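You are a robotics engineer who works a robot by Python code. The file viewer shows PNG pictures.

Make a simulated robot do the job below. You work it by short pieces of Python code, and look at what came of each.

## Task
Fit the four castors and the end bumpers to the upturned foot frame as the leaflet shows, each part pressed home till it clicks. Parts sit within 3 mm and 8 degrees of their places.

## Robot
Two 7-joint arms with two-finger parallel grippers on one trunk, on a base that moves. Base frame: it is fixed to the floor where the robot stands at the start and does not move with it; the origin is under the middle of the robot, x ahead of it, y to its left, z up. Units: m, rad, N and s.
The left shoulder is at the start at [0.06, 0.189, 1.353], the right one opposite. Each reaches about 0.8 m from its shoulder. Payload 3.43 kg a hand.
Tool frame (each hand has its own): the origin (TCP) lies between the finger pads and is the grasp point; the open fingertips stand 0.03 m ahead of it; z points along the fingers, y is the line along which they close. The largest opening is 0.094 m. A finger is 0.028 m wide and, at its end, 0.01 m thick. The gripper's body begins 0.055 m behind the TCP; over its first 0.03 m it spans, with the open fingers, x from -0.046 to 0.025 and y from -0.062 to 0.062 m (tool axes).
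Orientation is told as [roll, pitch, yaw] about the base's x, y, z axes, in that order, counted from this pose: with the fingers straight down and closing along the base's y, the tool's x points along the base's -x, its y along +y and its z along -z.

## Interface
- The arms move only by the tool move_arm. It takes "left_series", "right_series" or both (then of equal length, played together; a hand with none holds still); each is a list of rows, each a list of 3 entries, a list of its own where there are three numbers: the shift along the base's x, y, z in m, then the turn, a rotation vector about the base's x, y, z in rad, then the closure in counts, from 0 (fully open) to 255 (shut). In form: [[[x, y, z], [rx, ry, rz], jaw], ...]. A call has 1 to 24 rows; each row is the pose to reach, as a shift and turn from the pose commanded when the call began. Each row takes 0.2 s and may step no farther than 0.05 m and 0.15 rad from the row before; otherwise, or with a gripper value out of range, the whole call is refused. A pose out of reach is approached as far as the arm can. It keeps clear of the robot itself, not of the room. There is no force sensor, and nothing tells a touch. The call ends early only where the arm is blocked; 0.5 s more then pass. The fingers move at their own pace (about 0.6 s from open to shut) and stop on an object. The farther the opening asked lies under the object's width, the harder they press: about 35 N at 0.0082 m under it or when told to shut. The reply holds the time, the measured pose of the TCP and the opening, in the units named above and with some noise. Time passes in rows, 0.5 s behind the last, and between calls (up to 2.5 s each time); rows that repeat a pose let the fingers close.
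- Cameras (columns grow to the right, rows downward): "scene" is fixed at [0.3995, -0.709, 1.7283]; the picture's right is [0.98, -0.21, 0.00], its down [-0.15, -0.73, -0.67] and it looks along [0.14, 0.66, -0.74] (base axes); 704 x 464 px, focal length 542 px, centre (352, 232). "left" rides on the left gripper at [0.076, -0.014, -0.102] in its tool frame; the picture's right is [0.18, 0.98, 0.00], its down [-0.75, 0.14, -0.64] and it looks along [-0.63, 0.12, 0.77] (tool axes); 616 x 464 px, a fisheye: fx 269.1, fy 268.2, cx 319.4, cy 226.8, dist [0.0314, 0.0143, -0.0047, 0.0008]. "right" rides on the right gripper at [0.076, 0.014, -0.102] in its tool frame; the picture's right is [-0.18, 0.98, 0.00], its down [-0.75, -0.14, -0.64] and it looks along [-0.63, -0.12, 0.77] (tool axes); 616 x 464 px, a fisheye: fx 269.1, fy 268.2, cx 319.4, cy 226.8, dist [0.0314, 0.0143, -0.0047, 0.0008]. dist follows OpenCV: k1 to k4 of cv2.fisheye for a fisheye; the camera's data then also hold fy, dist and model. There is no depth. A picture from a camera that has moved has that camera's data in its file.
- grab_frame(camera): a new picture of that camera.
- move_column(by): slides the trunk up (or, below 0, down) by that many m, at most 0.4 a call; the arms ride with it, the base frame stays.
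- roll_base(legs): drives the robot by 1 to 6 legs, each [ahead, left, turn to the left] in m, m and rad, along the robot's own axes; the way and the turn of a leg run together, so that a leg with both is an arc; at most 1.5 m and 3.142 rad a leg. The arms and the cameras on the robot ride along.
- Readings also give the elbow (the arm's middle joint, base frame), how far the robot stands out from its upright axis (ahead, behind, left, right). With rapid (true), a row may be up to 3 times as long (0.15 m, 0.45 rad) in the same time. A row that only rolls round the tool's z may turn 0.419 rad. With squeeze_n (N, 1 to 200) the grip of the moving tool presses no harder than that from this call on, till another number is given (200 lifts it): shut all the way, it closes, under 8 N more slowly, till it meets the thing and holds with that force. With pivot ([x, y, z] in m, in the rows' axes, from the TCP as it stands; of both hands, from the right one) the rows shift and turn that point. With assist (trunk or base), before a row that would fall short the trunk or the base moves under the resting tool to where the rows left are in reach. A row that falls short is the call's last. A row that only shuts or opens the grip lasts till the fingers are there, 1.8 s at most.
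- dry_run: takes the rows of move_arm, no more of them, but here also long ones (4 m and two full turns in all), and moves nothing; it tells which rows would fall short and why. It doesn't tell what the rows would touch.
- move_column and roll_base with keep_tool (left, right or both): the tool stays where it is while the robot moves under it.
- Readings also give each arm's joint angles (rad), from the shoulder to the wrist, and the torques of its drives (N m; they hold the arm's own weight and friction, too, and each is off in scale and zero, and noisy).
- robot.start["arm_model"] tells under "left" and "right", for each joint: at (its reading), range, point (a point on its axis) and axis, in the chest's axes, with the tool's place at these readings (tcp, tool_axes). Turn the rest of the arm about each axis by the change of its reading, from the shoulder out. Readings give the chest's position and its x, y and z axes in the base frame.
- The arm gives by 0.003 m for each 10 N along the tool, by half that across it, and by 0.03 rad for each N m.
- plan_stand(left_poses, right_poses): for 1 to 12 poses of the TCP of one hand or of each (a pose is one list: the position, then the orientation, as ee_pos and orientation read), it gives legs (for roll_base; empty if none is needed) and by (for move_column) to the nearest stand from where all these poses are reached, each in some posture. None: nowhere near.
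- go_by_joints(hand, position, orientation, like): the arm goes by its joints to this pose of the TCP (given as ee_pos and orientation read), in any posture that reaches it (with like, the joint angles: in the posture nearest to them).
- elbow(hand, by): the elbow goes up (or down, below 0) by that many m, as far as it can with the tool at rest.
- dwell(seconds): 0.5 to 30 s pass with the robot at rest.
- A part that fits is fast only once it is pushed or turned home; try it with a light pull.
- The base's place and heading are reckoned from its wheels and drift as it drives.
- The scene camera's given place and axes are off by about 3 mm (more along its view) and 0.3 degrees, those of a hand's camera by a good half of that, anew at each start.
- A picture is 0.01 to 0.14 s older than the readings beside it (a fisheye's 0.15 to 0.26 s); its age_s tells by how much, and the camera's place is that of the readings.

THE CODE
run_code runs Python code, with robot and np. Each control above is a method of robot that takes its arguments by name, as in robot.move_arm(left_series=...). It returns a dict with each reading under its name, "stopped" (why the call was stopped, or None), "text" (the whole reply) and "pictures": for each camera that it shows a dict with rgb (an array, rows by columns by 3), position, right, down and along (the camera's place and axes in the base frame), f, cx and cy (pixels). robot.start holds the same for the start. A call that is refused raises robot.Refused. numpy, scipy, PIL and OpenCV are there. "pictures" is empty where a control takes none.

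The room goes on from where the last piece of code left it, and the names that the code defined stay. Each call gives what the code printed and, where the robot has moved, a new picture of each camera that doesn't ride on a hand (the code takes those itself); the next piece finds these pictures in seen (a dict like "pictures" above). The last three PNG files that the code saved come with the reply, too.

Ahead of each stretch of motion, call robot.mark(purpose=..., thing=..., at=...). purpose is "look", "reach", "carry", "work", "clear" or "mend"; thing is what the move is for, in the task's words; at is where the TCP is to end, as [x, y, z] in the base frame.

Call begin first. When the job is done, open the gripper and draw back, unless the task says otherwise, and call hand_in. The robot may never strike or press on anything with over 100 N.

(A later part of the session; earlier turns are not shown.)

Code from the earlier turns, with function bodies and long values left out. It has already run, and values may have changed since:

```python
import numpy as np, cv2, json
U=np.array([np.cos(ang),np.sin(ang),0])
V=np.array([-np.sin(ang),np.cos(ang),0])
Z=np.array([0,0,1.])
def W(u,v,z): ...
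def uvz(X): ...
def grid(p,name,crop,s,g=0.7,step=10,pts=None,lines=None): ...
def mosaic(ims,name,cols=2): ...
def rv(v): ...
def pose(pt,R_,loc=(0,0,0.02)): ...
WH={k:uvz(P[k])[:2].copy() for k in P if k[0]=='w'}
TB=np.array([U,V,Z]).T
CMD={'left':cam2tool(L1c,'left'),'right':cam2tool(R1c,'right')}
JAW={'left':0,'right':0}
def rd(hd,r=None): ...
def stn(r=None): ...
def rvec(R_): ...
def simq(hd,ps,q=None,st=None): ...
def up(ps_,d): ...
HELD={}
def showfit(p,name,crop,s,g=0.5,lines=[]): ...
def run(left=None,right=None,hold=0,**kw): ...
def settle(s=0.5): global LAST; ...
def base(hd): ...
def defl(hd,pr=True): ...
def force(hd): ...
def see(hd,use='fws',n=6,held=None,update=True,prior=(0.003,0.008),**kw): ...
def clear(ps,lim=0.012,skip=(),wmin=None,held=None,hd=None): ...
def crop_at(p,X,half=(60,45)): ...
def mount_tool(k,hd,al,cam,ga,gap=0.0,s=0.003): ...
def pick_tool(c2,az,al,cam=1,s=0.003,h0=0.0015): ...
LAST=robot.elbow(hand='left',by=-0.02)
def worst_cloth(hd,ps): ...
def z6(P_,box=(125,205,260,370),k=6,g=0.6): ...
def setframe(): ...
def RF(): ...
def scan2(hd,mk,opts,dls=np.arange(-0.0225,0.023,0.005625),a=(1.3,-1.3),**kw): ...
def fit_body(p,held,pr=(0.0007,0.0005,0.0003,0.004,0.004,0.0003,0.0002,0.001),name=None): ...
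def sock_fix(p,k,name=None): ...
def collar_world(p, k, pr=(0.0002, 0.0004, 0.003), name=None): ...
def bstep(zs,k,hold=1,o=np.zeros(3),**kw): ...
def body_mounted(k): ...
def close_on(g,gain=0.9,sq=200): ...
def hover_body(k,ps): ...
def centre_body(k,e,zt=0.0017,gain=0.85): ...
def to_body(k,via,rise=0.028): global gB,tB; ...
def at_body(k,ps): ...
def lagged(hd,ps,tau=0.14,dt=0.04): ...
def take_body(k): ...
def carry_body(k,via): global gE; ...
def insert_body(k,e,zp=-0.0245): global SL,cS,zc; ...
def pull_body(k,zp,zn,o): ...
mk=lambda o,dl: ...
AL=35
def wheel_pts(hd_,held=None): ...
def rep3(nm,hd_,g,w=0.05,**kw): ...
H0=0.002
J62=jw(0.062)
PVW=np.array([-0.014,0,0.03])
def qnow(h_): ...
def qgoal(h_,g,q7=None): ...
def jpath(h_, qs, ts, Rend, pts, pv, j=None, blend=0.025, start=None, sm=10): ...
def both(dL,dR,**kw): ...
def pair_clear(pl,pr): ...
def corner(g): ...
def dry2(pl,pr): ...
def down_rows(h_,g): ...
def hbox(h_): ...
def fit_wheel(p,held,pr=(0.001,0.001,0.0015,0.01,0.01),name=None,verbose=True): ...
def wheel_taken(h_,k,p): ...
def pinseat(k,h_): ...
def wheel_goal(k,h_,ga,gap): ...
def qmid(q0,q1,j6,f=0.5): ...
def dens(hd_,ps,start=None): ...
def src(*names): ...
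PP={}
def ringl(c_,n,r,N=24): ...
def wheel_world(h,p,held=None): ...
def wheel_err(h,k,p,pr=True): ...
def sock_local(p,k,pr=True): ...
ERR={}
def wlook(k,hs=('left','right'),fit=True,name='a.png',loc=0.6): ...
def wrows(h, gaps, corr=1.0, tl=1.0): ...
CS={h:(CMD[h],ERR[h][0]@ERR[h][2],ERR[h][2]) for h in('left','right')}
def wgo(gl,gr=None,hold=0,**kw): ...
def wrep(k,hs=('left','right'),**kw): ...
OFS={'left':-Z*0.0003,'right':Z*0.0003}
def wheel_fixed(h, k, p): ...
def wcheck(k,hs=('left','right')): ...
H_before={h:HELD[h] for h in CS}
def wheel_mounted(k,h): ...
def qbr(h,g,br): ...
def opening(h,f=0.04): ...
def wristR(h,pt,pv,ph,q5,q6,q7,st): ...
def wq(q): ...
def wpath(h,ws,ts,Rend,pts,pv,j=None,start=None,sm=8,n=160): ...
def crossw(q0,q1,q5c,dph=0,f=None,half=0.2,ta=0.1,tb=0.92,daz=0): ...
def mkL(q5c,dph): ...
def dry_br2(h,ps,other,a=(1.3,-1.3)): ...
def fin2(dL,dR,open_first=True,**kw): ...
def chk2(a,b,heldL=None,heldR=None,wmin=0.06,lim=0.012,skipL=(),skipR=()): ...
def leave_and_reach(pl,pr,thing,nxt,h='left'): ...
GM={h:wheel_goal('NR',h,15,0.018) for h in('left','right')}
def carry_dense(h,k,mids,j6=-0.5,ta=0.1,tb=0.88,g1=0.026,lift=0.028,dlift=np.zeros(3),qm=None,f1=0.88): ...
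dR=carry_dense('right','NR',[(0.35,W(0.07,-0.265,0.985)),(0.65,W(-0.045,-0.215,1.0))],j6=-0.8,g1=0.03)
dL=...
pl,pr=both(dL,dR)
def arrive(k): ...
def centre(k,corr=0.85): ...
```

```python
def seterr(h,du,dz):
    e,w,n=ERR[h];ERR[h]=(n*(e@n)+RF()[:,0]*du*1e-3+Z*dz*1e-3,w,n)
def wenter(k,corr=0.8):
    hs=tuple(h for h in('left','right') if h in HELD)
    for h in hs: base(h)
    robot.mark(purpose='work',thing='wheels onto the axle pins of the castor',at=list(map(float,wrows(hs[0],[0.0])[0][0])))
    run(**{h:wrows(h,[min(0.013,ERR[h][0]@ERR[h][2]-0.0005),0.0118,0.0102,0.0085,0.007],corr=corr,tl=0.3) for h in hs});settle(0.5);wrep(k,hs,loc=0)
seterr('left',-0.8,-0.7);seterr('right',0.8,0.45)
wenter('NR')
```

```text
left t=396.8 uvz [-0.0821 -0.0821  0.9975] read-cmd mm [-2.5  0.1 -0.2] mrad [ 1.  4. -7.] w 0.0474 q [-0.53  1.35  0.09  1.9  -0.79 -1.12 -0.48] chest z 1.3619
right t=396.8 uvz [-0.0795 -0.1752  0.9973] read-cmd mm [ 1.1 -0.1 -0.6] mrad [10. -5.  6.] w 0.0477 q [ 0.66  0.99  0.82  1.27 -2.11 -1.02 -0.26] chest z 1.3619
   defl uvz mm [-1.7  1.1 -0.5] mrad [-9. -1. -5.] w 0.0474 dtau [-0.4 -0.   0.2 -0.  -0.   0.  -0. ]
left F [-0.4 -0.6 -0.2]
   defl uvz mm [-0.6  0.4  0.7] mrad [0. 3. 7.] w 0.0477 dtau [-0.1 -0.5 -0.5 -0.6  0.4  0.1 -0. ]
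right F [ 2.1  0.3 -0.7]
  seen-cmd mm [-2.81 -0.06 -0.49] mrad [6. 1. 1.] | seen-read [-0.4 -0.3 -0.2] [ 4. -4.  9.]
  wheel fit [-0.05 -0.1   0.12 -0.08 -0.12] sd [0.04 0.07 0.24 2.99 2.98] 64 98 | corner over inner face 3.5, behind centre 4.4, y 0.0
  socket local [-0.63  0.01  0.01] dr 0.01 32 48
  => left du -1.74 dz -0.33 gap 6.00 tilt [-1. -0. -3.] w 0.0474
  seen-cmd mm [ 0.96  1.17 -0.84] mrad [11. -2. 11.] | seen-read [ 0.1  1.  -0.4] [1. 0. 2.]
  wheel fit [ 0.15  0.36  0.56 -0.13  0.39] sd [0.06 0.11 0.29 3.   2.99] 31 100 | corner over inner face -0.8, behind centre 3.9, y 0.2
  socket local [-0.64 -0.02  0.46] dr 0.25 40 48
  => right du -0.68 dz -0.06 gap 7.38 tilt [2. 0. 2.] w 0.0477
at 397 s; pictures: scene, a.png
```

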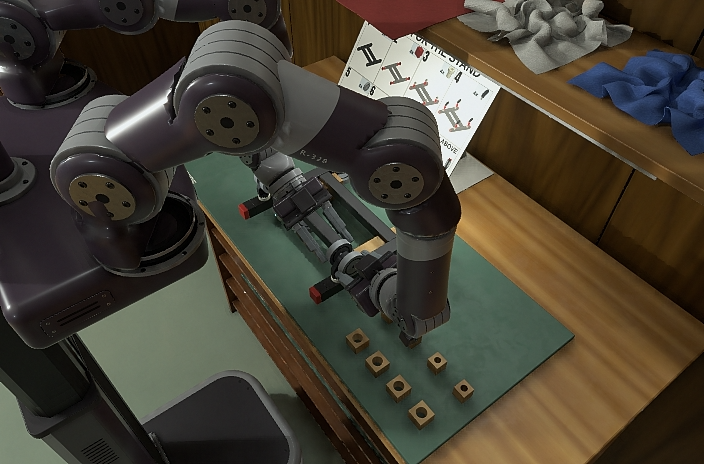

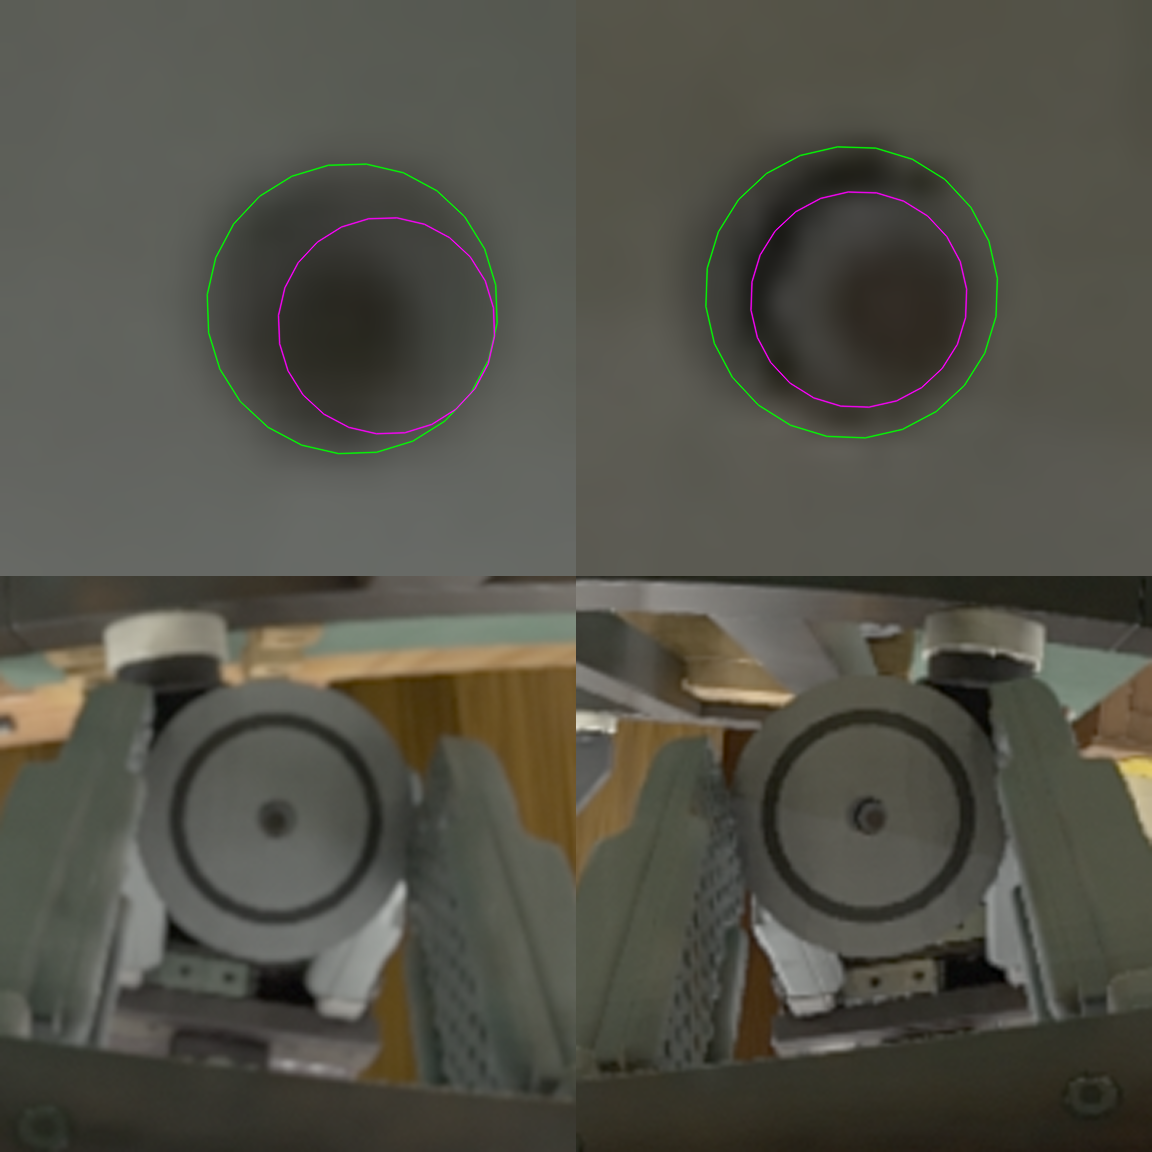

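```python
def wpress(k,ofs={},end=-0.004,sq=5):
    global CS,OFS,H_before
    hs=tuple(h for h in('left','right') if h in HELD);CS={h:(CMD[h],ERR[h][0]@ERR[h][2],ERR[h][2]) for h in hs};OFS=dict(ofs)
    for h in hs: base(h)
    gs={h:[CS[h][1]+(0.001-CS[h][1])*f for f in(0.2,0.47,0.74,1)]+[0.001+(end-0.001)*f for f in(0.3,0.6,0.85,1)] if h in hs else [] for h in('left','right')}
    wgo(gs['left'],gs['right'],squeeze_n=sq);settle(0.5);H_before={h:HELD[h] for h in hs};wcheck(k,hs)
def wcheck(k,hs=('left','right')):
    ims=[]
    for h in hs:
        kk=k[h] if isinstance(k,dict) else k
        defl(h);print(h,'F',np.round(force(h),1));p=PP[h]=see(h,held=hbox(h),update=False,quiet=True);HELD[h]=wheel_fixed(h,kk,p);c_,R_=wheel_world(h,p)
        ims.append(grid(p,None,crop_at(p,c_+R_[:,2]*0.012,(12,12)),24,g=0.6,lines=[ringl(c_+R_[:,2]*0.012,R_[:,2],0.0034)],step=0))
    mosaic(ims+[z6(PP[h],(120,300,230,410),3.2,0.6) for h in hs],'a.png',2)
wpress('NR',{'left':U*0.0005})
```

```text
left t=399.4 uvz [-0.0806 -0.0927  0.9981] read-cmd mm [-1.5 -0.6  0.4] mrad [10.  5. -5.] w 0.0482 q [-0.56  1.35  0.09  1.89 -0.77 -1.1  -0.46] chest z 1.3618
right t=399.4 uvz [-0.0795 -0.1668  0.9971] read-cmd mm [ 1.1 -3.1 -0.8] mrad [ 7. -0. -1.] w 0.0481 q [ 0.64  0.98  0.84  1.29 -2.07 -1.   -0.28] chest z 1.3618
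   defl uvz mm [ 0.9 -0.7  0.6] mrad [9. 0. 3.] w 0.0478 dtau [-1.  -1.7 -1.7 -1.3  0.  -0.6  0. ]
left F [ 1.  -4.5  1. ]
  seen-cmd mm [-2.01  0.52 -0.27] mrad [13.  1.  4.] | seen-read [-0.6  0.9 -0.4] [ 4. -4.  9.]
  wheel fit [-0.04 -0.9  -0.91 -0.5  -0.28] sd [0.04 0.07 0.23 2.99 2.98] 68 100 | corner over inner face 0.7, behind centre 4.5, y 0.2
  => left wheel from seat du -0.87 dz -0.28 gap -0.61 | slipped in hand -2.85 mm
   defl uvz mm [-0.  -3.1 -0.1] mrad [-3.  2. -9.] w 0.0482 dtau [-2.   1.4  1.4  1.4 -0.4 -1.2 -0.1]
right F [0.3 6.6 1. ]
  seen-cmd mm [ 0.52 -1.42 -0.55] mrad [8. 1. 1.] | seen-read [-0.5  1.5  0. ] [1. 1. 1.]
  wheel fit [0.23 0.7  0.52 0.02 0.  ] sd [0.06 0.12 0.31 3.   3.  ] 25 100 | corner over inner face -3.1, behind centre 4.2, y -0.1
  => right wheel from seat du -0.74 dz 0.04 gap 0.81 | slipped in hand -2.35 mm
at 400 s; pictures: scene, a.png
```

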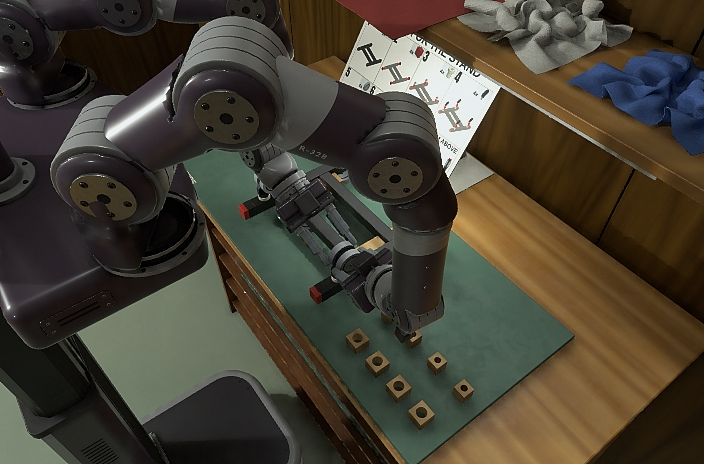

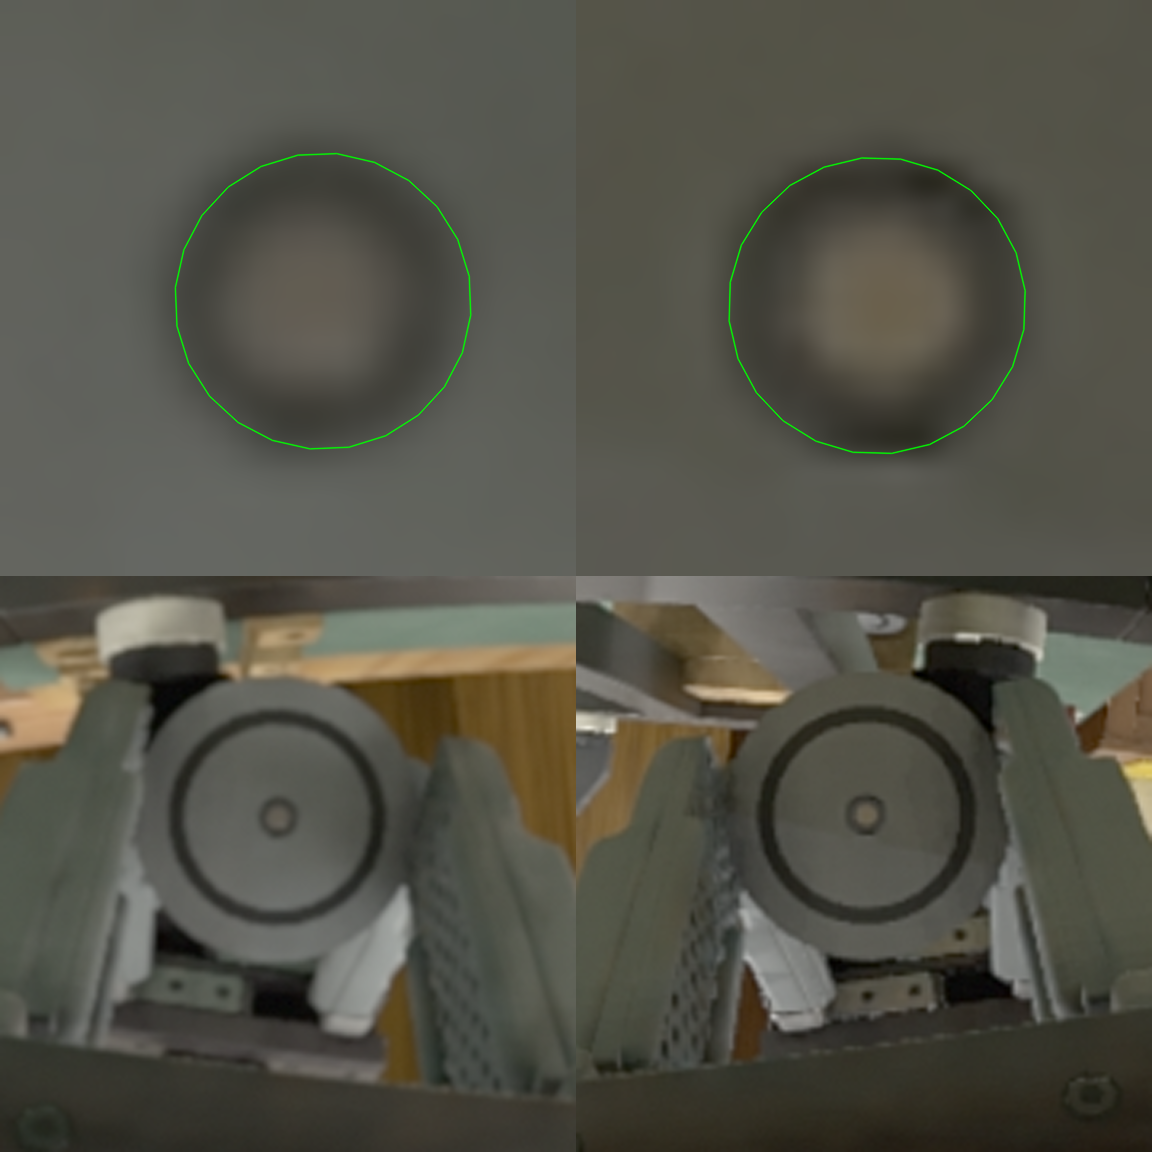

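```python
def wpull(k,end=-0.004,dist=0.0045):
    global H_before
    hs=tuple(CS);H_before={h:HELD[h] for h in hs};gs={'left':[],'right':[]}
    for h in hs:
        d=float(np.clip(defl(h,False)@CS[h][2],0.0005,0.002));g=end+d;gs[h]=[end+d*0.6,g]+[g+dist*f for f in(0.25,0.5,0.75,1)]
    wgo(gs['left'],gs['right'],hold=1,squeeze_n=2);settle(0.5);wcheck(k,hs)
wpull('NR')
```

```text
left t=401.4 uvz [-0.0802 -0.0898  0.997 ] read-cmd mm [-1.1 -2.7 -0.7] mrad [ 5.  3. -6.] w 0.0483 q [-0.55  1.35  0.09  1.88 -0.77 -1.1  -0.47] chest z 1.3619
right t=401.4 uvz [-0.0792 -0.1693  0.9978] read-cmd mm [ 1.3  0.9 -0.1] mrad [ 7. -4.  4.] w 0.0484 q [ 0.65  0.98  0.83  1.28 -2.09 -1.01 -0.27] chest z 1.3619
   defl uvz mm [ 0.7 -2.4 -1.2] mrad [ 3. -0.  1.] w 0.0482 dtau [ 0.6  0.6  0.4  0.5  0.2  0.5 -0. ]
left F [ 0.2  2.  -0.6]
  seen-cmd mm [-1.88 -1.18 -0.79] mrad [8. 1. 2.] | seen-read [-0.1  0.9  0.8] [ 4. -3.  9.]
  wheel fit [ 0.23 -0.97 -0.58 -0.5  -0.13] sd [0.04 0.06 0.24 2.99 2.98] 78 100 | corner over inner face 3.7, behind centre 3.8, y 0.2
  => left wheel from seat du -1.00 dz -0.03 gap -0.27 | slipped in hand 3.03 mm
   defl uvz mm [0.2 0.7 0.6] mrad [-3. -1. -5.] w 0.0482 dtau [ 1.1 -0.1  0.1  0.  -0.4  0.5 -0. ]
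right F [-2.8 -3.7  0.2]
  seen-cmd mm [ 0.83  2.21 -0.46] mrad [ 9. -1.  8.] | seen-read [-0.3  1.4 -0.6] [1. 3. 4.]
  wheel fit [ 0.12 -0.17  0.63 -0.03  0.05] sd [0.06 0.12 0.32 3.   3.  ] 28 100 | corner over inner face -0.2, behind centre 4.1, y -0.1
  => right wheel from seat du 0.14 dz 0.16 gap 0.93 | slipped in hand 2.86 mm
at 402 s; pictures: scene, a.png
```

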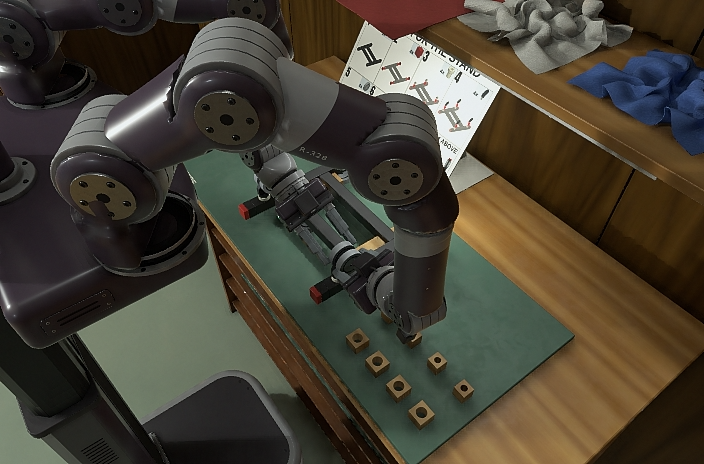

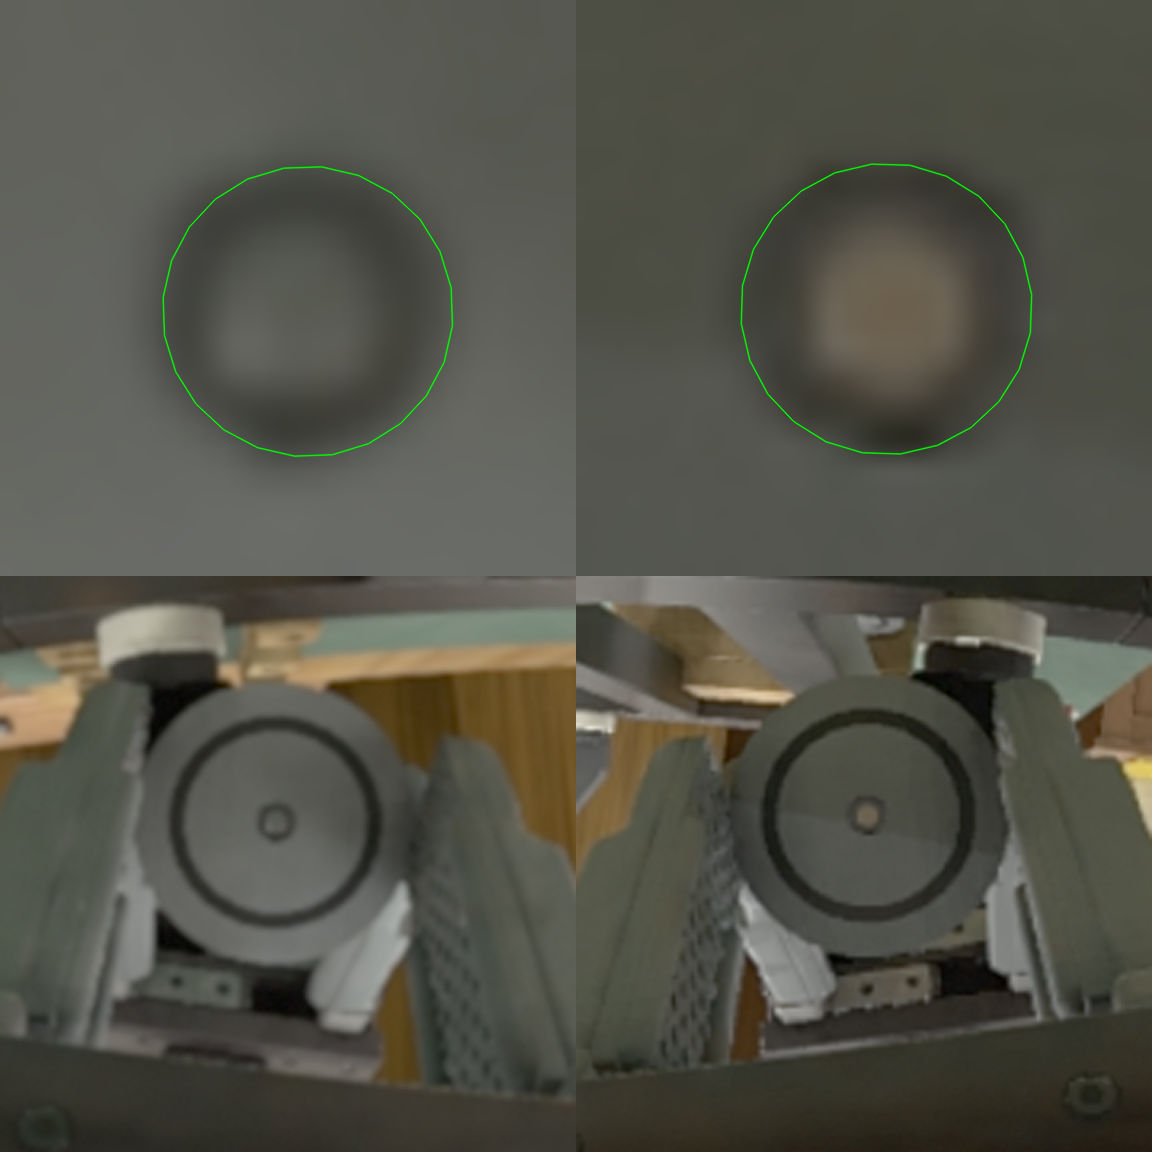

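```python
for h in('left','right'): wheel_mounted('NR',h);CMD[h]=PP[h]['tool']
st=stn();print(WH)
def pinch_tool(c2,az,al=18,far=0.006,h0=0.0018):
    # far fingertip corner this much beyond the wheel's centre
    return pick_tool(c2,az,al,1,s=0.028*np.cos(np.radians(al))-far,h0=h0)
for al in(14,18,22):
  for far in(0.003,0.006):
    g=pinch_tool(WH['w7'],90,al,far);fc=g[0]+g[1]@np.array([0.014,0,0.03]);print('far corner',np.round(uvz(fc),4),end=' ')
    rep3('w7 al%d far%.0f'%(al,far*1e3),'right',g,w=0.062)
for az in(60,75,90): 
  for v in(-0.166,-0.171): rep3('w7 regrip az%d v%.3f'%(az,v),'right',pick_tool((WH['w7'][0],v),az,AL,1,h0=H0),w=0.060,skip=('w7',))
for k in('FR','FL'):
  for h in('left','right'):
    for ga in(15,30,45): rep3(k+' ga%d'%ga,h,mount_tool(k,h,AL,1,ga,0.018))
```

```text
{'w4': array([0.1346, 0.2217]), 'w7': array([ 0.0246, -0.1441]), 'w5': array([-0.0435,  0.0565]), 'w6': array([0.0999, 0.1332])}
far corner [ 0.0246 -0.1411  0.9008] w7 al14 far3 r ph 142..170 mg 0.48 q [ 0.2  1.1  0.6  1.2 -2.5 -0.4 -2.4] {} worst 101 {'fing-t-1': (4.7, 0), 'fing-mat': (1.8, 0), 'fing-w7': (7.1, 0)}
far corner [ 0.0246 -0.1381  0.9008] w7 al14 far6 r ph 142..170 mg 0.48 q [ 0.2  1.1  0.6  1.2 -2.5 -0.4 -2.4] {} worst 101 {'fing-t-1': (1.7, 0), 'fing-mat': (1.8, 0), 'fing-w7': (7.0, 0)}
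far corner [ 0.0246 -0.1411  0.9027] w7 al18 far3 r ph 142..170 mg 0.48 q [ 0.2  1.1  0.6  1.2 -2.4 -0.4 -2.5] {} worst 101 {'fing-t-1': (4.8, 0), 'fing-mat': (1.8, 0), 'fing-w7': (7.1, 0)}
far corner [ 0.0246 -0.1381  0.9027] w7 al18 far6 r ph 142..170 mg 0.49 q [ 0.2  1.1  0.6  1.2 -2.4 -0.4 -2.5] {} worst 101 {'fing-t-1': (2.4, 0), 'fing-mat': (1.8, 0), 'fing-w7': (7.0, 0)}
far corner [ 0.0246 -0.1411  0.9045] w7 al22 far3 r ph 142..167 mg 0.46 q [ 0.3  1.2  0.5  1.2 -2.3 -0.5 -2.6] {} worst 107 {'fing-t-1': (5.6, 0), 'fing-mat': (1.8, 0), 'fing-w7': (7.1, 0)}
far corner [ 0.0246 -0.1381  0.9045] w7 al22 far6 r ph 142..167 mg 0.46 q [ 0.2  1.2  0.5  1.2 -2.3 -0.5 -2.6] {} worst 107 {'fing-t-1': (2.6, 0), 'fing-mat': (1.8, 0), 'fing-w7': (7.0, 0)}
w7 regrip az60 v-0.166 r ph 150..175 mg 0.38 q [ 0.4  1.2  0.6  1.3 -1.6 -0.6 -3. ] {} worst 119 {'fing-t-1': (-5.8, 0), 'fing-mat': (2.0, 0)}
w7 regrip az60 v-0.171 r ph 150..175 mg 0.38 q [ 0.4  1.2  0.5  1.3 -1.6 -0.6 -3. ] {} worst 121 {'fing-t-1': (-0.8, 0), 'fing-mat': (2.0, 0)}
w7 regrip az75 v-0.166 r ph 147..172 mg 0.46 q [ 0.4  1.2  0.6  1.1 -2.  -0.7 -2.8] {} worst 130 {'fing-t-1': (1.4, 0), 'fing-mat': (2.0, 0)}
w7 regrip az75 v-0.171 r ph 145..172 mg 0.48 q [ 0.4  1.2  0.6  1.1 -2.  -0.7 -2.8] {} worst 130 {'fing-t-1': (5.7, 0), 'fing-mat': (2.0, 0)}
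w7 regrip az90 v-0.166 r ph 142..165 mg 0.45 q [ 0.4  1.3  0.4  1.1 -2.3 -0.8 -2.7] {} worst 116 {'fing-t-1': (9.5, 0), 'fing-mat': (2.0, 0)}
w7 regrip az90 v-0.171 r ph 142..165 mg 0.44 q [ 0.4  1.3  0.6  1.  -2.3 -0.8 -2.7] {} worst 116 {'fing-mat': (2.0, 0)}
FR ga15 l ph 135..152 mg 0.80 q [-0.3  1.4  0.4  0.8 -1.5 -0.8  0.3] {'cloth': 40} worst 33 {}
FR ga30 l ph 140..160 mg 0.87 q [-0.3  1.3  0.4  1.  -1.2 -0.8 -0.2] {} worst 44 {}
FR ga45 l ph 145..165 mg 0.92 q [-0.3  1.4  0.5  1.  -0.9 -0.9 -0.6] {} worst 57 {}
FR ga15 r ph 130..145 mg 0.63 q [ 0.4  1.5  0.2  0.8 -2.1 -1.2  0.3] {} worst 98 {}
FR ga30 r ph 135..152 mg 0.76 q [ 0.5  1.4  0.4  0.8 -2.  -1.2 -0.1] {} worst 116 {}
FR ga45 r ph 140..157 mg 0.80 q [ 0.5  1.4  0.5  0.8 -1.8 -1.2 -0.4] {} worst 137 {}
FL ga15 l ph 135..155 mg 0.81 q [ 0.3  1.4  0.4  0.9 -1.9 -1.1  0.2] {'cloth': 35} worst 27 {}
FL ga30 l ph 140..162 mg 0.89 q [ 0.3  1.3  0.5  0.9 -1.7 -1.1 -0.2] {} worst 37 {}
FL ga45 l ph 145..167 mg 0.88 q [ 0.3  1.4  0.4  1.1 -1.5 -1.1 -0.6] {} worst 51 {}
FL ga15 r ph 137..157 mg 0.91 q [-0.1  1.3  0.5  0.9 -1.6 -0.9  0.2] {'cloth': 40} worst 33 {}
FL ga30 r ph 142..165 mg 0.91 q [-0.1  1.3  0.4  1.1 -1.3 -0.9 -0.3] {'cloth': 48} worst 40 {}
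FL ga45 r ph 147..170 mg 0.96 q [-0.1  1.3  0.5  1.1 -1.1 -1.  -0.7] {} worst 51 {}
at 402 s; pictures: none, as the robot has not moved
```

```python
def held_from(g,c2):
    t,R_=g;c_=R_.T@(W(*c2,0.8924)-t);z=R_.T@Z;y=np.array([0,1.0,0]);y-=z*(y@z);y/=np.linalg.norm(y);return c_,np.array([np.cross(y,z),y,z]).T
for al in(8,12,16):
    g=pinch_tool(WH['w7'],90,al,0.0035,0.0013);fc=g[0]+g[1]@np.array([0.014,0,0.03]);print('far corner',np.round(uvz(fc),4),end=' ')
    rep3('w7 al%d'%al,'right',g,w=0.062);HELD['right']=held_from(g,WH['w7'])
    for ga in(15,30,45):
        m=wheel_goal('FR','right',ga,0.018);cam=m[0]+m[1]@np.array([0.076,0.014,-0.102]);print('   cam',np.round(uvz(cam),3),end=' ');rep3('   FR ga%d'%ga,'right',m)
        print('        seat',clear([(*wheel_goal('FR','right',ga,-0.004),255)],hd='right',wmin=0.048,lim=0.015))
HELD.pop('right')
for az in(-60,-45,-30): print(az,worst_cloth('left',[(*up(pick_tool(WH['w4'],az,AL,1,h0=H0),Z*z),0) for z in(0,0.014,0.04,0.08,0.12)]))
```

```text
far corner [ 0.0246 -0.1406  0.8974] w7 al8 r ph 152..170 mg 0.36 q [ 0.1  1.1  0.7  1.2 -2.7 -0.3 -2.1] {} worst 100 {'fing-t-1': (2.0, 0), 'fing-mat': (1.3, 0), 'fing-w7': (7.1, 0), 'body-mFRp': (8.8, 0)}
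   cam [ 0.111 -0.297  0.939]    FR ga15 r NONE
        seat {'fing-mFRp': (-1.6, 0), 'cam-mat': (10.8, 0)}
   cam [ 0.124 -0.297  0.94 ]    FR ga30 r NONE
        seat {'fing-msFR': (14.3, 0), 'fing-mFRp': (-1.2, 0), 'fing-mFRc': (8.4, 0), 'cam-mat': (10.4, 0)}
   cam [ 0.136 -0.297  0.945]    FR ga45 r NONE
        seat {'fing-msFR': (7.7, 0), 'fing-mFRp': (-2.0, 0), 'fing-mFRc': (1.7, 0)}
far corner [ 0.0246 -0.1406  0.8993] w7 al12 r ph 142..170 mg 0.50 q [ 0.2  1.1  0.6  1.2 -2.5 -0.4 -2.3] {} worst 101 {'fing-t-1': (3.4, 0), 'fing-mat': (1.3, 0), 'fing-w7': (7.1, 0)}
   cam [ 0.109 -0.301  0.949]    FR ga15 r NONE
        seat {'fing-mFRp': (-1.2, 0)}
   cam [ 0.119 -0.301  0.949]    FR ga30 r NONE
        seat {'fing-msFR': (14.4, 0), 'fing-mFRp': (-1.0, 0), 'fing-mFRc': (8.6, 0)}
   cam [ 0.129 -0.301  0.952]    FR ga45 r NONE
        seat {'fing-msFR': (7.7, 0), 'fing-mFRp': (-1.2, 0), 'fing-mFRc': (1.7, 0)}
far corner [ 0.0246 -0.1406  0.9012] w7 al16 r ph 142..170 mg 0.46 q [ 0.2  1.1  0.6  1.2 -2.4 -0.4 -2.5] {} worst 101 {'fing-t-1': (4.6, 0), 'fing-mat': (1.3, 0), 'fing-w7': (7.1, 0)}
   cam [ 0.106 -0.305  0.958]    FR ga15 r NONE
        seat {'fing-mFRp': (-0.5, 0)}
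   cam [ 0.114 -0.305  0.958]    FR ga30 r ph 125..132 mg 0.34 q [ 0.5  2.  -0.   0.4 -2.  -1.7  0.2] {} worst 156 {}
        seat {'fing-msFR': (14.5, 0), 'fing-mFRp': (-0.5, 0), 'fing-mFRc': (9.0, 0)}
   cam [ 0.122 -0.305  0.959]    FR ga45 r ph 127..140 mg 0.37 q [ 0.5  1.9  0.1  0.4 -1.9 -1.6 -0.1] {} worst 159 {}
        seat {'fing-msFR': (7.7, 0), 'fing-mFRp': (-0.5, 0), 'fing-mFRc': (1.7, 0)}
-60 [33, 28, 19, 5, -6]
-45 [33, 30, 24, 21, 9]
-30 [37, 35, 31, 31, 26]
at 402 s; pictures: none, as the robot has not moved
```

```python
GP={'left':pick_tool(WH['w4'],-35,AL,1,h0=0.0028),'right':pinch_tool(WH['w7'],90,16,0.0035,0.0018)}
HV={'left':up(GP['left'],Z*0.014),'right':up(GP['right'],Z*0.012-V*0.010)}
q0={h:qnow(h) for h in GP};q1={h:qgoal(h,HV[h]) for h in GP};print({h:(np.round(q0[h],2),np.round(q1[h],2)) for h in GP})
def reach_dense(h,mids,j6=-0.6,ta=0.1,tb=0.92,out=0.012,upz=0.012,qm=None):
    c=corner(CMD[h]);e=corner(HV[h]);n=V*(1 if h=='left' else -1)
    return jpath(h,[q0[h],qmid(q0[h],q1[h],j6) if qm is None else qm,q1[h]],[ta,(ta+tb)/2,tb],HV[h][1],[(0.1,c+n*out+Z*upz)]+mids+[(1,e)],PVW,j=([0,1],[J62,J62]))
eL,eR=corner(HV['left']),corner(HV['right'])
dL=reach_dense('left',[(0.24,W(-0.055,-0.06,1.035)),(0.5,W(0.005,0.09,1.035)),(0.7,W(0.06,0.195,0.995)),(0.86,eL+Z*0.035-U*0.02+V*0.005)],j6=-0.7,out=0.01,upz=0.016)
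dR=reach_dense('right',[(0.3,W(-0.055,-0.185,1.005)),(0.6,W(0.005,-0.2,0.975)),(0.85,eR+Z*0.022-V*0.012)],j6=-0.7,out=0.02,upz=0.006)
pl,pr=fin2(dL,dR);chk2(pl,pr,lim=0.015);print(worst_cloth('left',pl))
for i,p in enumerate(pl): print(i,np.round(uvz(corner(p)),3),np.round(p[1][:,2]@TB,2),np.round(uvz(corner(pr[i])),3),np.round(pr[i][1][:,2]@TB,2))
```

```text
{'left': (array([-0.55,  1.35,  0.09,  1.88, -0.77, -1.11, -0.47]), array([ 0.14,  1.04,  0.95,  0.75, -1.39, -0.41, -2.43])), 'right': (array([ 0.65,  0.98,  0.83,  1.28, -2.09, -1.01, -0.27]), array([ 0.22,  1.03,  0.71,  1.1 , -2.48, -0.45, -2.41]))}
left 26 [ 0.14  1.13  0.7   1.   -1.21 -0.43 -2.62] err 0.0000 {'cloth': 0.046} {'fing-mNRp': (5.2, 0), 'fing-mNRc': (14.9, 0), 'fing-wNRl': (6.2, 0), 'cam-wNLr': (9.6, 4), 'fing-w4': (8.4, 25)} 
   lag {'fing-mNRp': (4.7, 0), 'fing-mNRc': (14.6, 0), 'fing-wNRl': (5.2, 0), 'cam-wNLr': (6.7, 12), 'fing-w4': (8.6, 68)}
right 26 [ 0.22  1.05  0.67  1.13 -2.47 -0.45 -2.42] err 0.0000 {} {'fing-msNR': (14.3, 0), 'fing-mNRp': (3.1, 0), 'fing-mNRc': (12.3, 0), 'fing-wNRl': (12.4, 0), 'fing-wNRr': (6.9, 1), 'fing-t-1': (10.3, 25), 'fing-mat': (13.8, 25), 'fing-w7': (11.9, 25)} 
   lag {'fing-msNR': (14.2, 0), 'fing-mNRp': (2.3, 0), 'fing-mNRc': (12.1, 0), 'fing-wNRl': (11.8, 0), 'fing-wNRr': (5.9, 0), 'fing-t-1': (10.5, 68), 'fing-w7': (12.2, 68), 'fing-mat': (14.2, 68)}
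arm-arm 0.015 at 0, hand-hand 0.014
every row is in reach
[98, 100, 100, 96, 91, 93, 86, 79, 72, 75, 68, 70, 71, 64, 63, 60, 55, 51, 49, 41, 39, 35, 36, 34, 30, 36]
0 [-0.079 -0.121  0.991] [ 0.15 -0.81 -0.56] [-0.079 -0.135  0.992] [ 0.13  0.83 -0.55]
1 [-0.081 -0.118  0.998] [ 0.15 -0.81 -0.56] [-0.08  -0.146  0.995] [ 0.13  0.83 -0.55]
2 [-0.079 -0.109  1.009] [ 0.15 -0.81 -0.57] [-0.078 -0.158  0.999] [ 0.11  0.82 -0.57]
3 [-0.073 -0.098  1.02 ] [ 0.16 -0.8  -0.58] [-0.074 -0.165  1.001] [ 0.09  0.8  -0.6 ]
4 [-0.065 -0.081  1.03 ] [ 0.17 -0.79 -0.59] [-0.07  -0.172  1.003] [ 0.06  0.78 -0.62]
5 [-0.056 -0.063  1.035] [ 0.17 -0.77 -0.61] [-0.065 -0.178  1.004] [ 0.04  0.76 -0.65]
6 [-0.048 -0.045  1.035] [ 0.18 -0.76 -0.63] [-0.059 -0.183  1.005] [ 0.02  0.73 -0.68]
7 [-0.04  -0.023  1.035] [ 0.19 -0.74 -0.64] [-0.053 -0.186  1.005] [ 0.    0.71 -0.7 ]
8 [-0.031 -0.     1.035] [ 0.21 -0.72 -0.66] [-0.045 -0.189  1.004] [-0.01  0.68 -0.73]
9 [-0.022  0.024  1.035] [ 0.22 -0.7  -0.68] [-0.037 -0.192  1.001] [-0.03  0.66 -0.75]
10 [-0.013  0.048  1.035] [ 0.23 -0.68 -0.69] [-0.028 -0.194  0.998] [-0.04  0.63 -0.78]
11 [-0.003  0.072  1.035] [ 0.25 -0.66 -0.71] [-0.019 -0.197  0.993] [-0.05  0.6  -0.8 ]
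12 [0.007 0.094 1.035] [ 0.26 -0.63 -0.73] [-0.011 -0.198  0.989] [-0.05  0.57 -0.82]
13 [0.017 0.116 1.032] [ 0.28 -0.61 -0.74] [-0.004 -0.2    0.983] [-0.06  0.54 -0.84]
14 [0.029 0.139 1.025] [ 0.3  -0.59 -0.75] [ 0.002 -0.2    0.978] [-0.06  0.52 -0.85]
15 [0.04  0.161 1.015] [ 0.32 -0.57 -0.76] [ 0.006 -0.2    0.973] [-0.06  0.49 -0.87]
16 [0.051 0.18  1.005] [ 0.34 -0.54 -0.77] [ 0.01  -0.199  0.967] [-0.06  0.46 -0.89]
17 [0.061 0.196 0.994] [ 0.36 -0.52 -0.78] [ 0.014 -0.198  0.96 ] [-0.06  0.43 -0.9 ]
18 [0.072 0.209 0.983] [ 0.38 -0.49 -0.79] [ 0.017 -0.196  0.952] [-0.05  0.41 -0.91]
19 [0.087 0.219 0.97 ] [ 0.4  -0.46 -0.8 ] [ 0.02  -0.195  0.945] [-0.05  0.38 -0.92]
20 [0.102 0.226 0.957] [ 0.42 -0.42 -0.8 ] [ 0.022 -0.193  0.937] [-0.04  0.36 -0.93]
21 [0.112 0.228 0.945] [ 0.44 -0.39 -0.81] [ 0.024 -0.19   0.93 ] [-0.03  0.33 -0.94]
22 [0.117 0.228 0.935] [ 0.46 -0.36 -0.82] [ 0.025 -0.188  0.924] [-0.02  0.31 -0.95]
23 [0.124 0.226 0.925] [ 0.47 -0.34 -0.82] [ 0.026 -0.185  0.919] [-0.01  0.29 -0.96]
24 [0.13  0.224 0.914] [ 0.47 -0.33 -0.82] [ 0.026 -0.182  0.913] [-0.    0.28 -0.96]
25 [0.132 0.223 0.909] [ 0.47 -0.33 -0.82] [ 0.025 -0.178  0.906] [-0.    0.28 -0.96]
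at 402 s; pictures: scene
```

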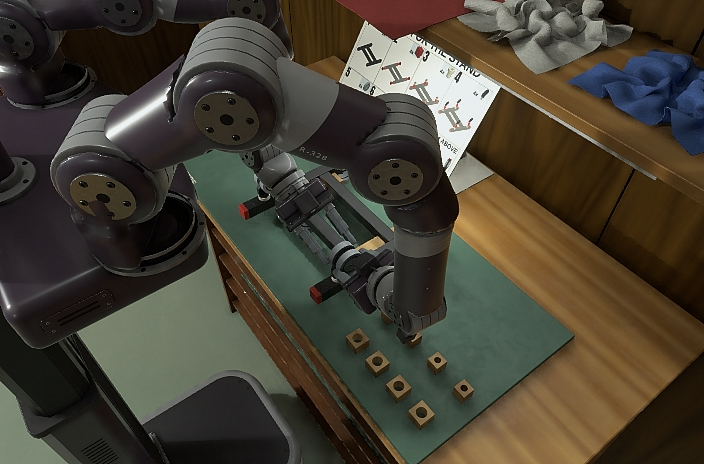

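```python
dL=reach_dense('left',[(0.24,W(-0.05,-0.083,1.045)),(0.5,W(0.008,0.08,1.04)),(0.7,W(0.06,0.19,0.995)),(0.86,eL+Z*0.035-U*0.02+V*0.005)],j6=-0.7,out=0.009,upz=0.018,ta=0.06)
pl,pr=fin2(dL,dR,vmax=0.046,wmax=0.147,acc=0.012);chk2(pl,pr,lim=0.015);print(worst_cloth('left',pl))
def steps(ps,h):
    K=[(*CMD[h],0)]+list(ps);return max(np.linalg.norm(a[0]-b[0]) for a,b in zip(K,K[1:])),max(np.linalg.norm(rvec(a[1]@b[1].T)) for a,b in zip(K,K[1:]))
print(steps(pl,'left'),steps(pr,'right'))
```

```text
left 25 [ 0.14  1.13  0.69  1.02 -1.2  -0.44 -2.63] err 0.0000 {'cloth': 0.046} {'fing-mNRp': (5.2, 0), 'fing-mNRc': (14.9, 0), 'fing-wNRl': (6.2, 0), 'fing-w4': (8.4, 24)} 
   lag {'fing-mNRp': (4.7, 0), 'fing-mNRc': (14.6, 0), 'fing-wNRl': (5.2, 2), 'fing-w4': (8.6, 66)}
right 25 [ 0.22  1.04  0.68  1.12 -2.47 -0.45 -2.42] err 0.0000 {} {'fing-msNR': (14.3, 0), 'fing-mNRp': (3.1, 0), 'fing-mNRc': (12.3, 0), 'fing-wNRl': (12.4, 0), 'fing-wNRr': (6.9, 0), 'fing-t-1': (10.3, 24), 'fing-mat': (13.8, 24), 'fing-w7': (11.9, 24)} 
   lag {'fing-msNR': (14.2, 0), 'fing-mNRp': (2.3, 0), 'fing-mNRc': (12.1, 0), 'fing-wNRl': (11.8, 0), 'fing-wNRr': (5.9, 0), 'fing-t-1': (10.4, 66), 'fing-w7': (12.2, 66), 'fing-mat': (14.1, 66)}
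arm-arm 0.015 at 0, hand-hand 0.014
every row is in reach
[98, 101, 101, 100, 102, 102, 96, 90, 83, 84, 77, 70, 69, 67, 60, 57, 53, 49, 45, 41, 36, 36, 35, 31, 36]
(np.float64(0.031240232851238607), np.float64(0.11691645777502345)) (np.float64(0.01323899670929811), np.float64(0.1447991948290924))
at 402 s; pictures: scene
```

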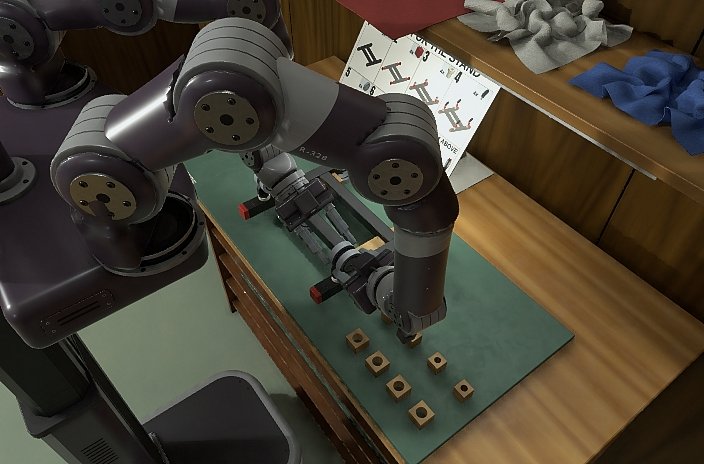

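```python
leave_and_reach(pl,pr,'wheels of the near-right castor','two wheels for the far-right castor')
for h in('left','right'): PP[h]=see(h,update=False)
mosaic([showfit(PP[h],None,(120,40,520,340),2.3,g=0.6) for h in('left','right')],'a.png',2)
```

```text
left t=402.7 uvz [-0.081  -0.0892  0.996 ] read-cmd mm [ 0.  -0.8 -1.1] mrad [-1.  4. -7.] w 0.062 q [-0.55  1.35  0.09  1.88 -0.78 -1.11 -0.47] chest z 1.3619
right t=402.7 uvz [-0.0802 -0.1722  0.9968] read-cmd mm [-0.6 -4.1 -0.4] mrad [ 0. -2. -3.] w 0.0624 q [ 0.65  0.99  0.82  1.28 -2.09 -1.01 -0.27] chest z 1.3619
left t=408.4 uvz [0.1298 0.227  0.9412] read-cmd mm [ 2.4  0.4 -0.4] mrad [8. 4. 4.] w 0.062 q [ 0.14  1.38  0.11  1.45 -0.99 -0.48 -2.87] chest z 1.3637
right t=408.4 uvz [ 0.0232 -0.1749  0.9379] read-cmd mm [-1.5 -2.6 -0.8] mrad [5. 5. 0.] w 0.0624 q [ 0.23  0.94  0.96  0.87 -2.57 -0.52 -2.33] chest z 1.3637
  locate bot 23/23 top 42/51 w4 52/52 w4o 20/20 w5 7/7 w5o 6/6 w6 23/24 xbot 24/27 xtop 63/78 | med 0.25 sd [0.12 0.09 0.29 1.75 2.41 0.95] frame [-1.14  0.26  1.84]
  seen-cmd mm [0.18 1.86 0.67] mrad [5. 1. 1.] | seen-read [-1.9  1.7  1.1] [-3. -3. -3.]
  locate top 106/127 w7 17/17 w7o 7/14 xbot 6/6 xtop 30/32 | med 0.28 sd [0.18 0.23 0.33 4.35 2.45 2.92] frame [-0.27 -0.25  5.35]
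  seen-cmd mm [-1.69 -1.94 -3.23] mrad [11. 14.  1.] | seen-read [ 0.1  0.4 -2.6] [6. 9. 1.]
at 409 s; pictures: scene, a.png
```

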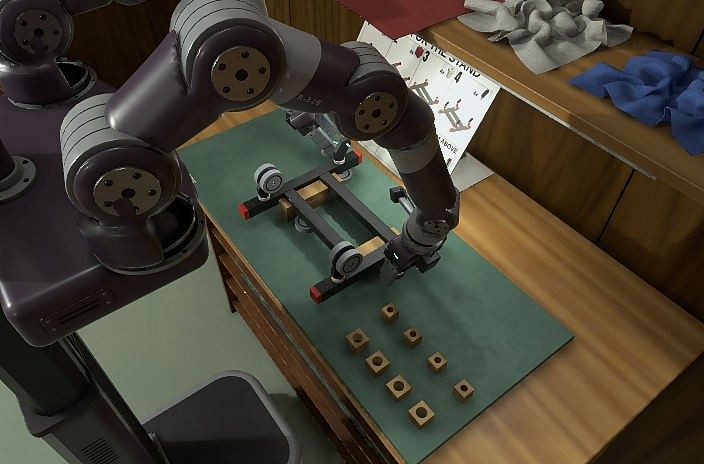

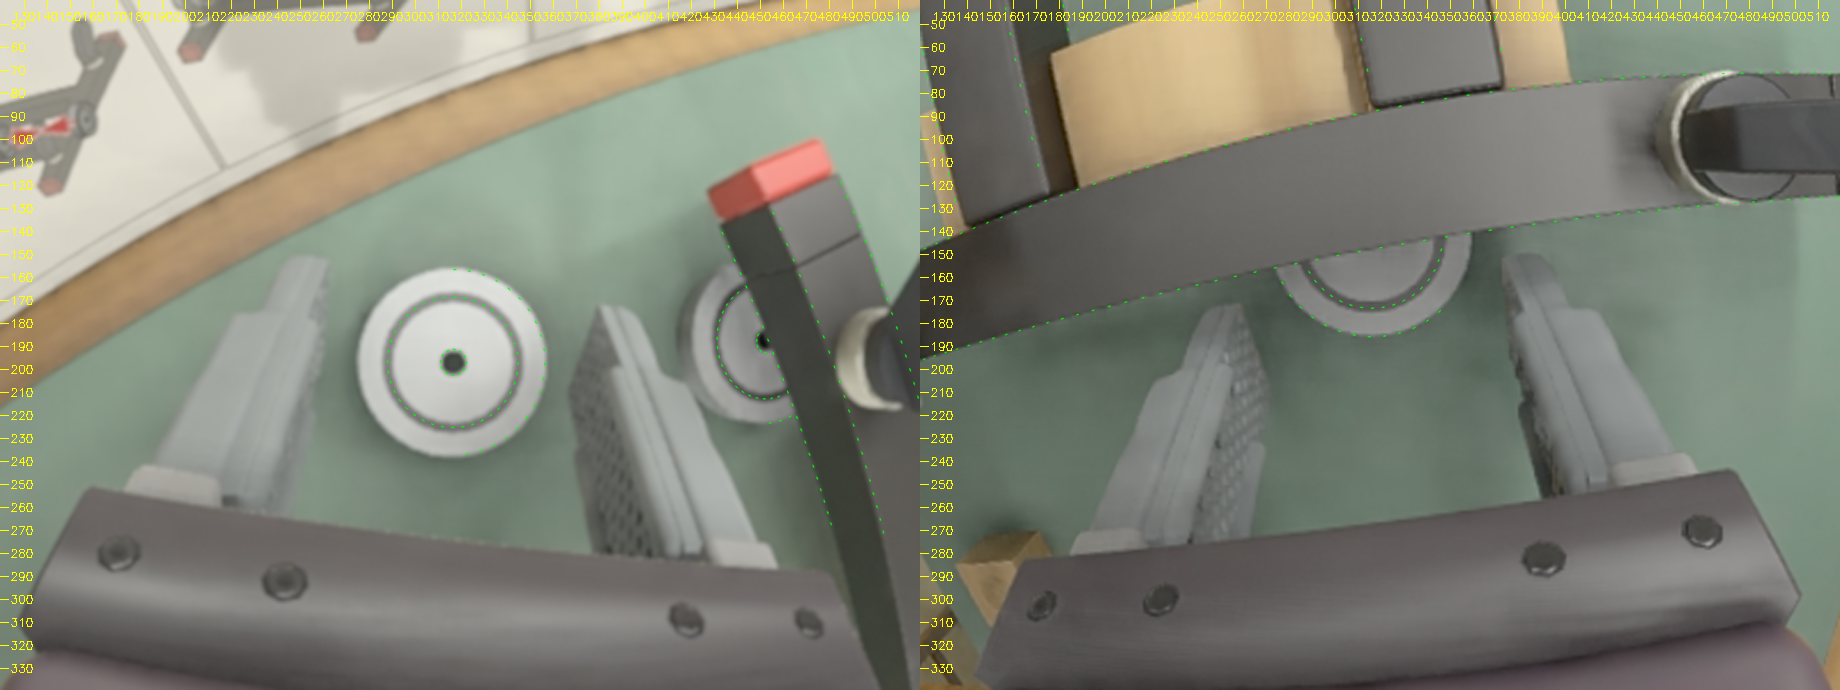

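```python
setframe()
CMD['left']=PP['left']['tool']
t,R_=PP['right']['tool'];R2=rv(0.5*rvec(rd('right')[1]@R_.T))@R_;CMD['right']=pose(corner((t,R_))+Z*0.0015,R2,PVW)
def in_rows(h,g,fr=((0.3,0.45),(0.65,0.8),(0.9,0.97),(1,1))):
    c=CMD[h];e=rvec(g[1]@c[1].T);a,b=corner(c),corner(g);lat=(b-a)-Z*(b-a)[2]
    return [(*pose(a+lat*sl+Z*(b-a)[2]*sz,rv(e*sz)@c[1],PVW),JAW[h]) for sl,sz in fr]+[(*g,255)]
rs=in_rows('right',GP['right']);print(clear(rs[:-1],hd='right'))
run(right=rs,squeeze_n=8);settle(0.5)
PP['right']=see('right',update=False,use='f');print(LAST['right_gripper_width'],np.round(uvz(PP['right']['tool'][0]+PP['right']['tool'][1]@np.array([0.014,0,0.03])),4))
showfit(PP['right'],'a.png',(200,80,440,280),5,g=0.6);
```

```text
{'fing-t-1': (4.3, 3), 'fing-mat': (1.8, 3), 'fing-w7': (6.4, 1)}
right t=411.4 uvz [ 0.025  -0.163   0.9286] read-cmd mm [ 0.3 -0.7  1.9] mrad [-3. -3.  2.] w 0.0478 q [ 0.2   0.97  0.96  0.85 -2.55 -0.5  -2.31] chest z 1.3638
  locate top 80/107 xbot 7/7 xtop 35/37 | med 0.27 sd [0.82 0.75 0.27 3.66 2.65 3.55] frame [-0.94  0.63  3.69]
  seen-cmd mm [-0.24  0.52  1.1 ] mrad [  0. -19.  -0.] | seen-read [-1.   1.2 -0.7] [  3. -17.  -2.]
0.0478 [ 0.0244 -0.1401  0.9028]
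at 412 s; pictures: scene, a.png
```

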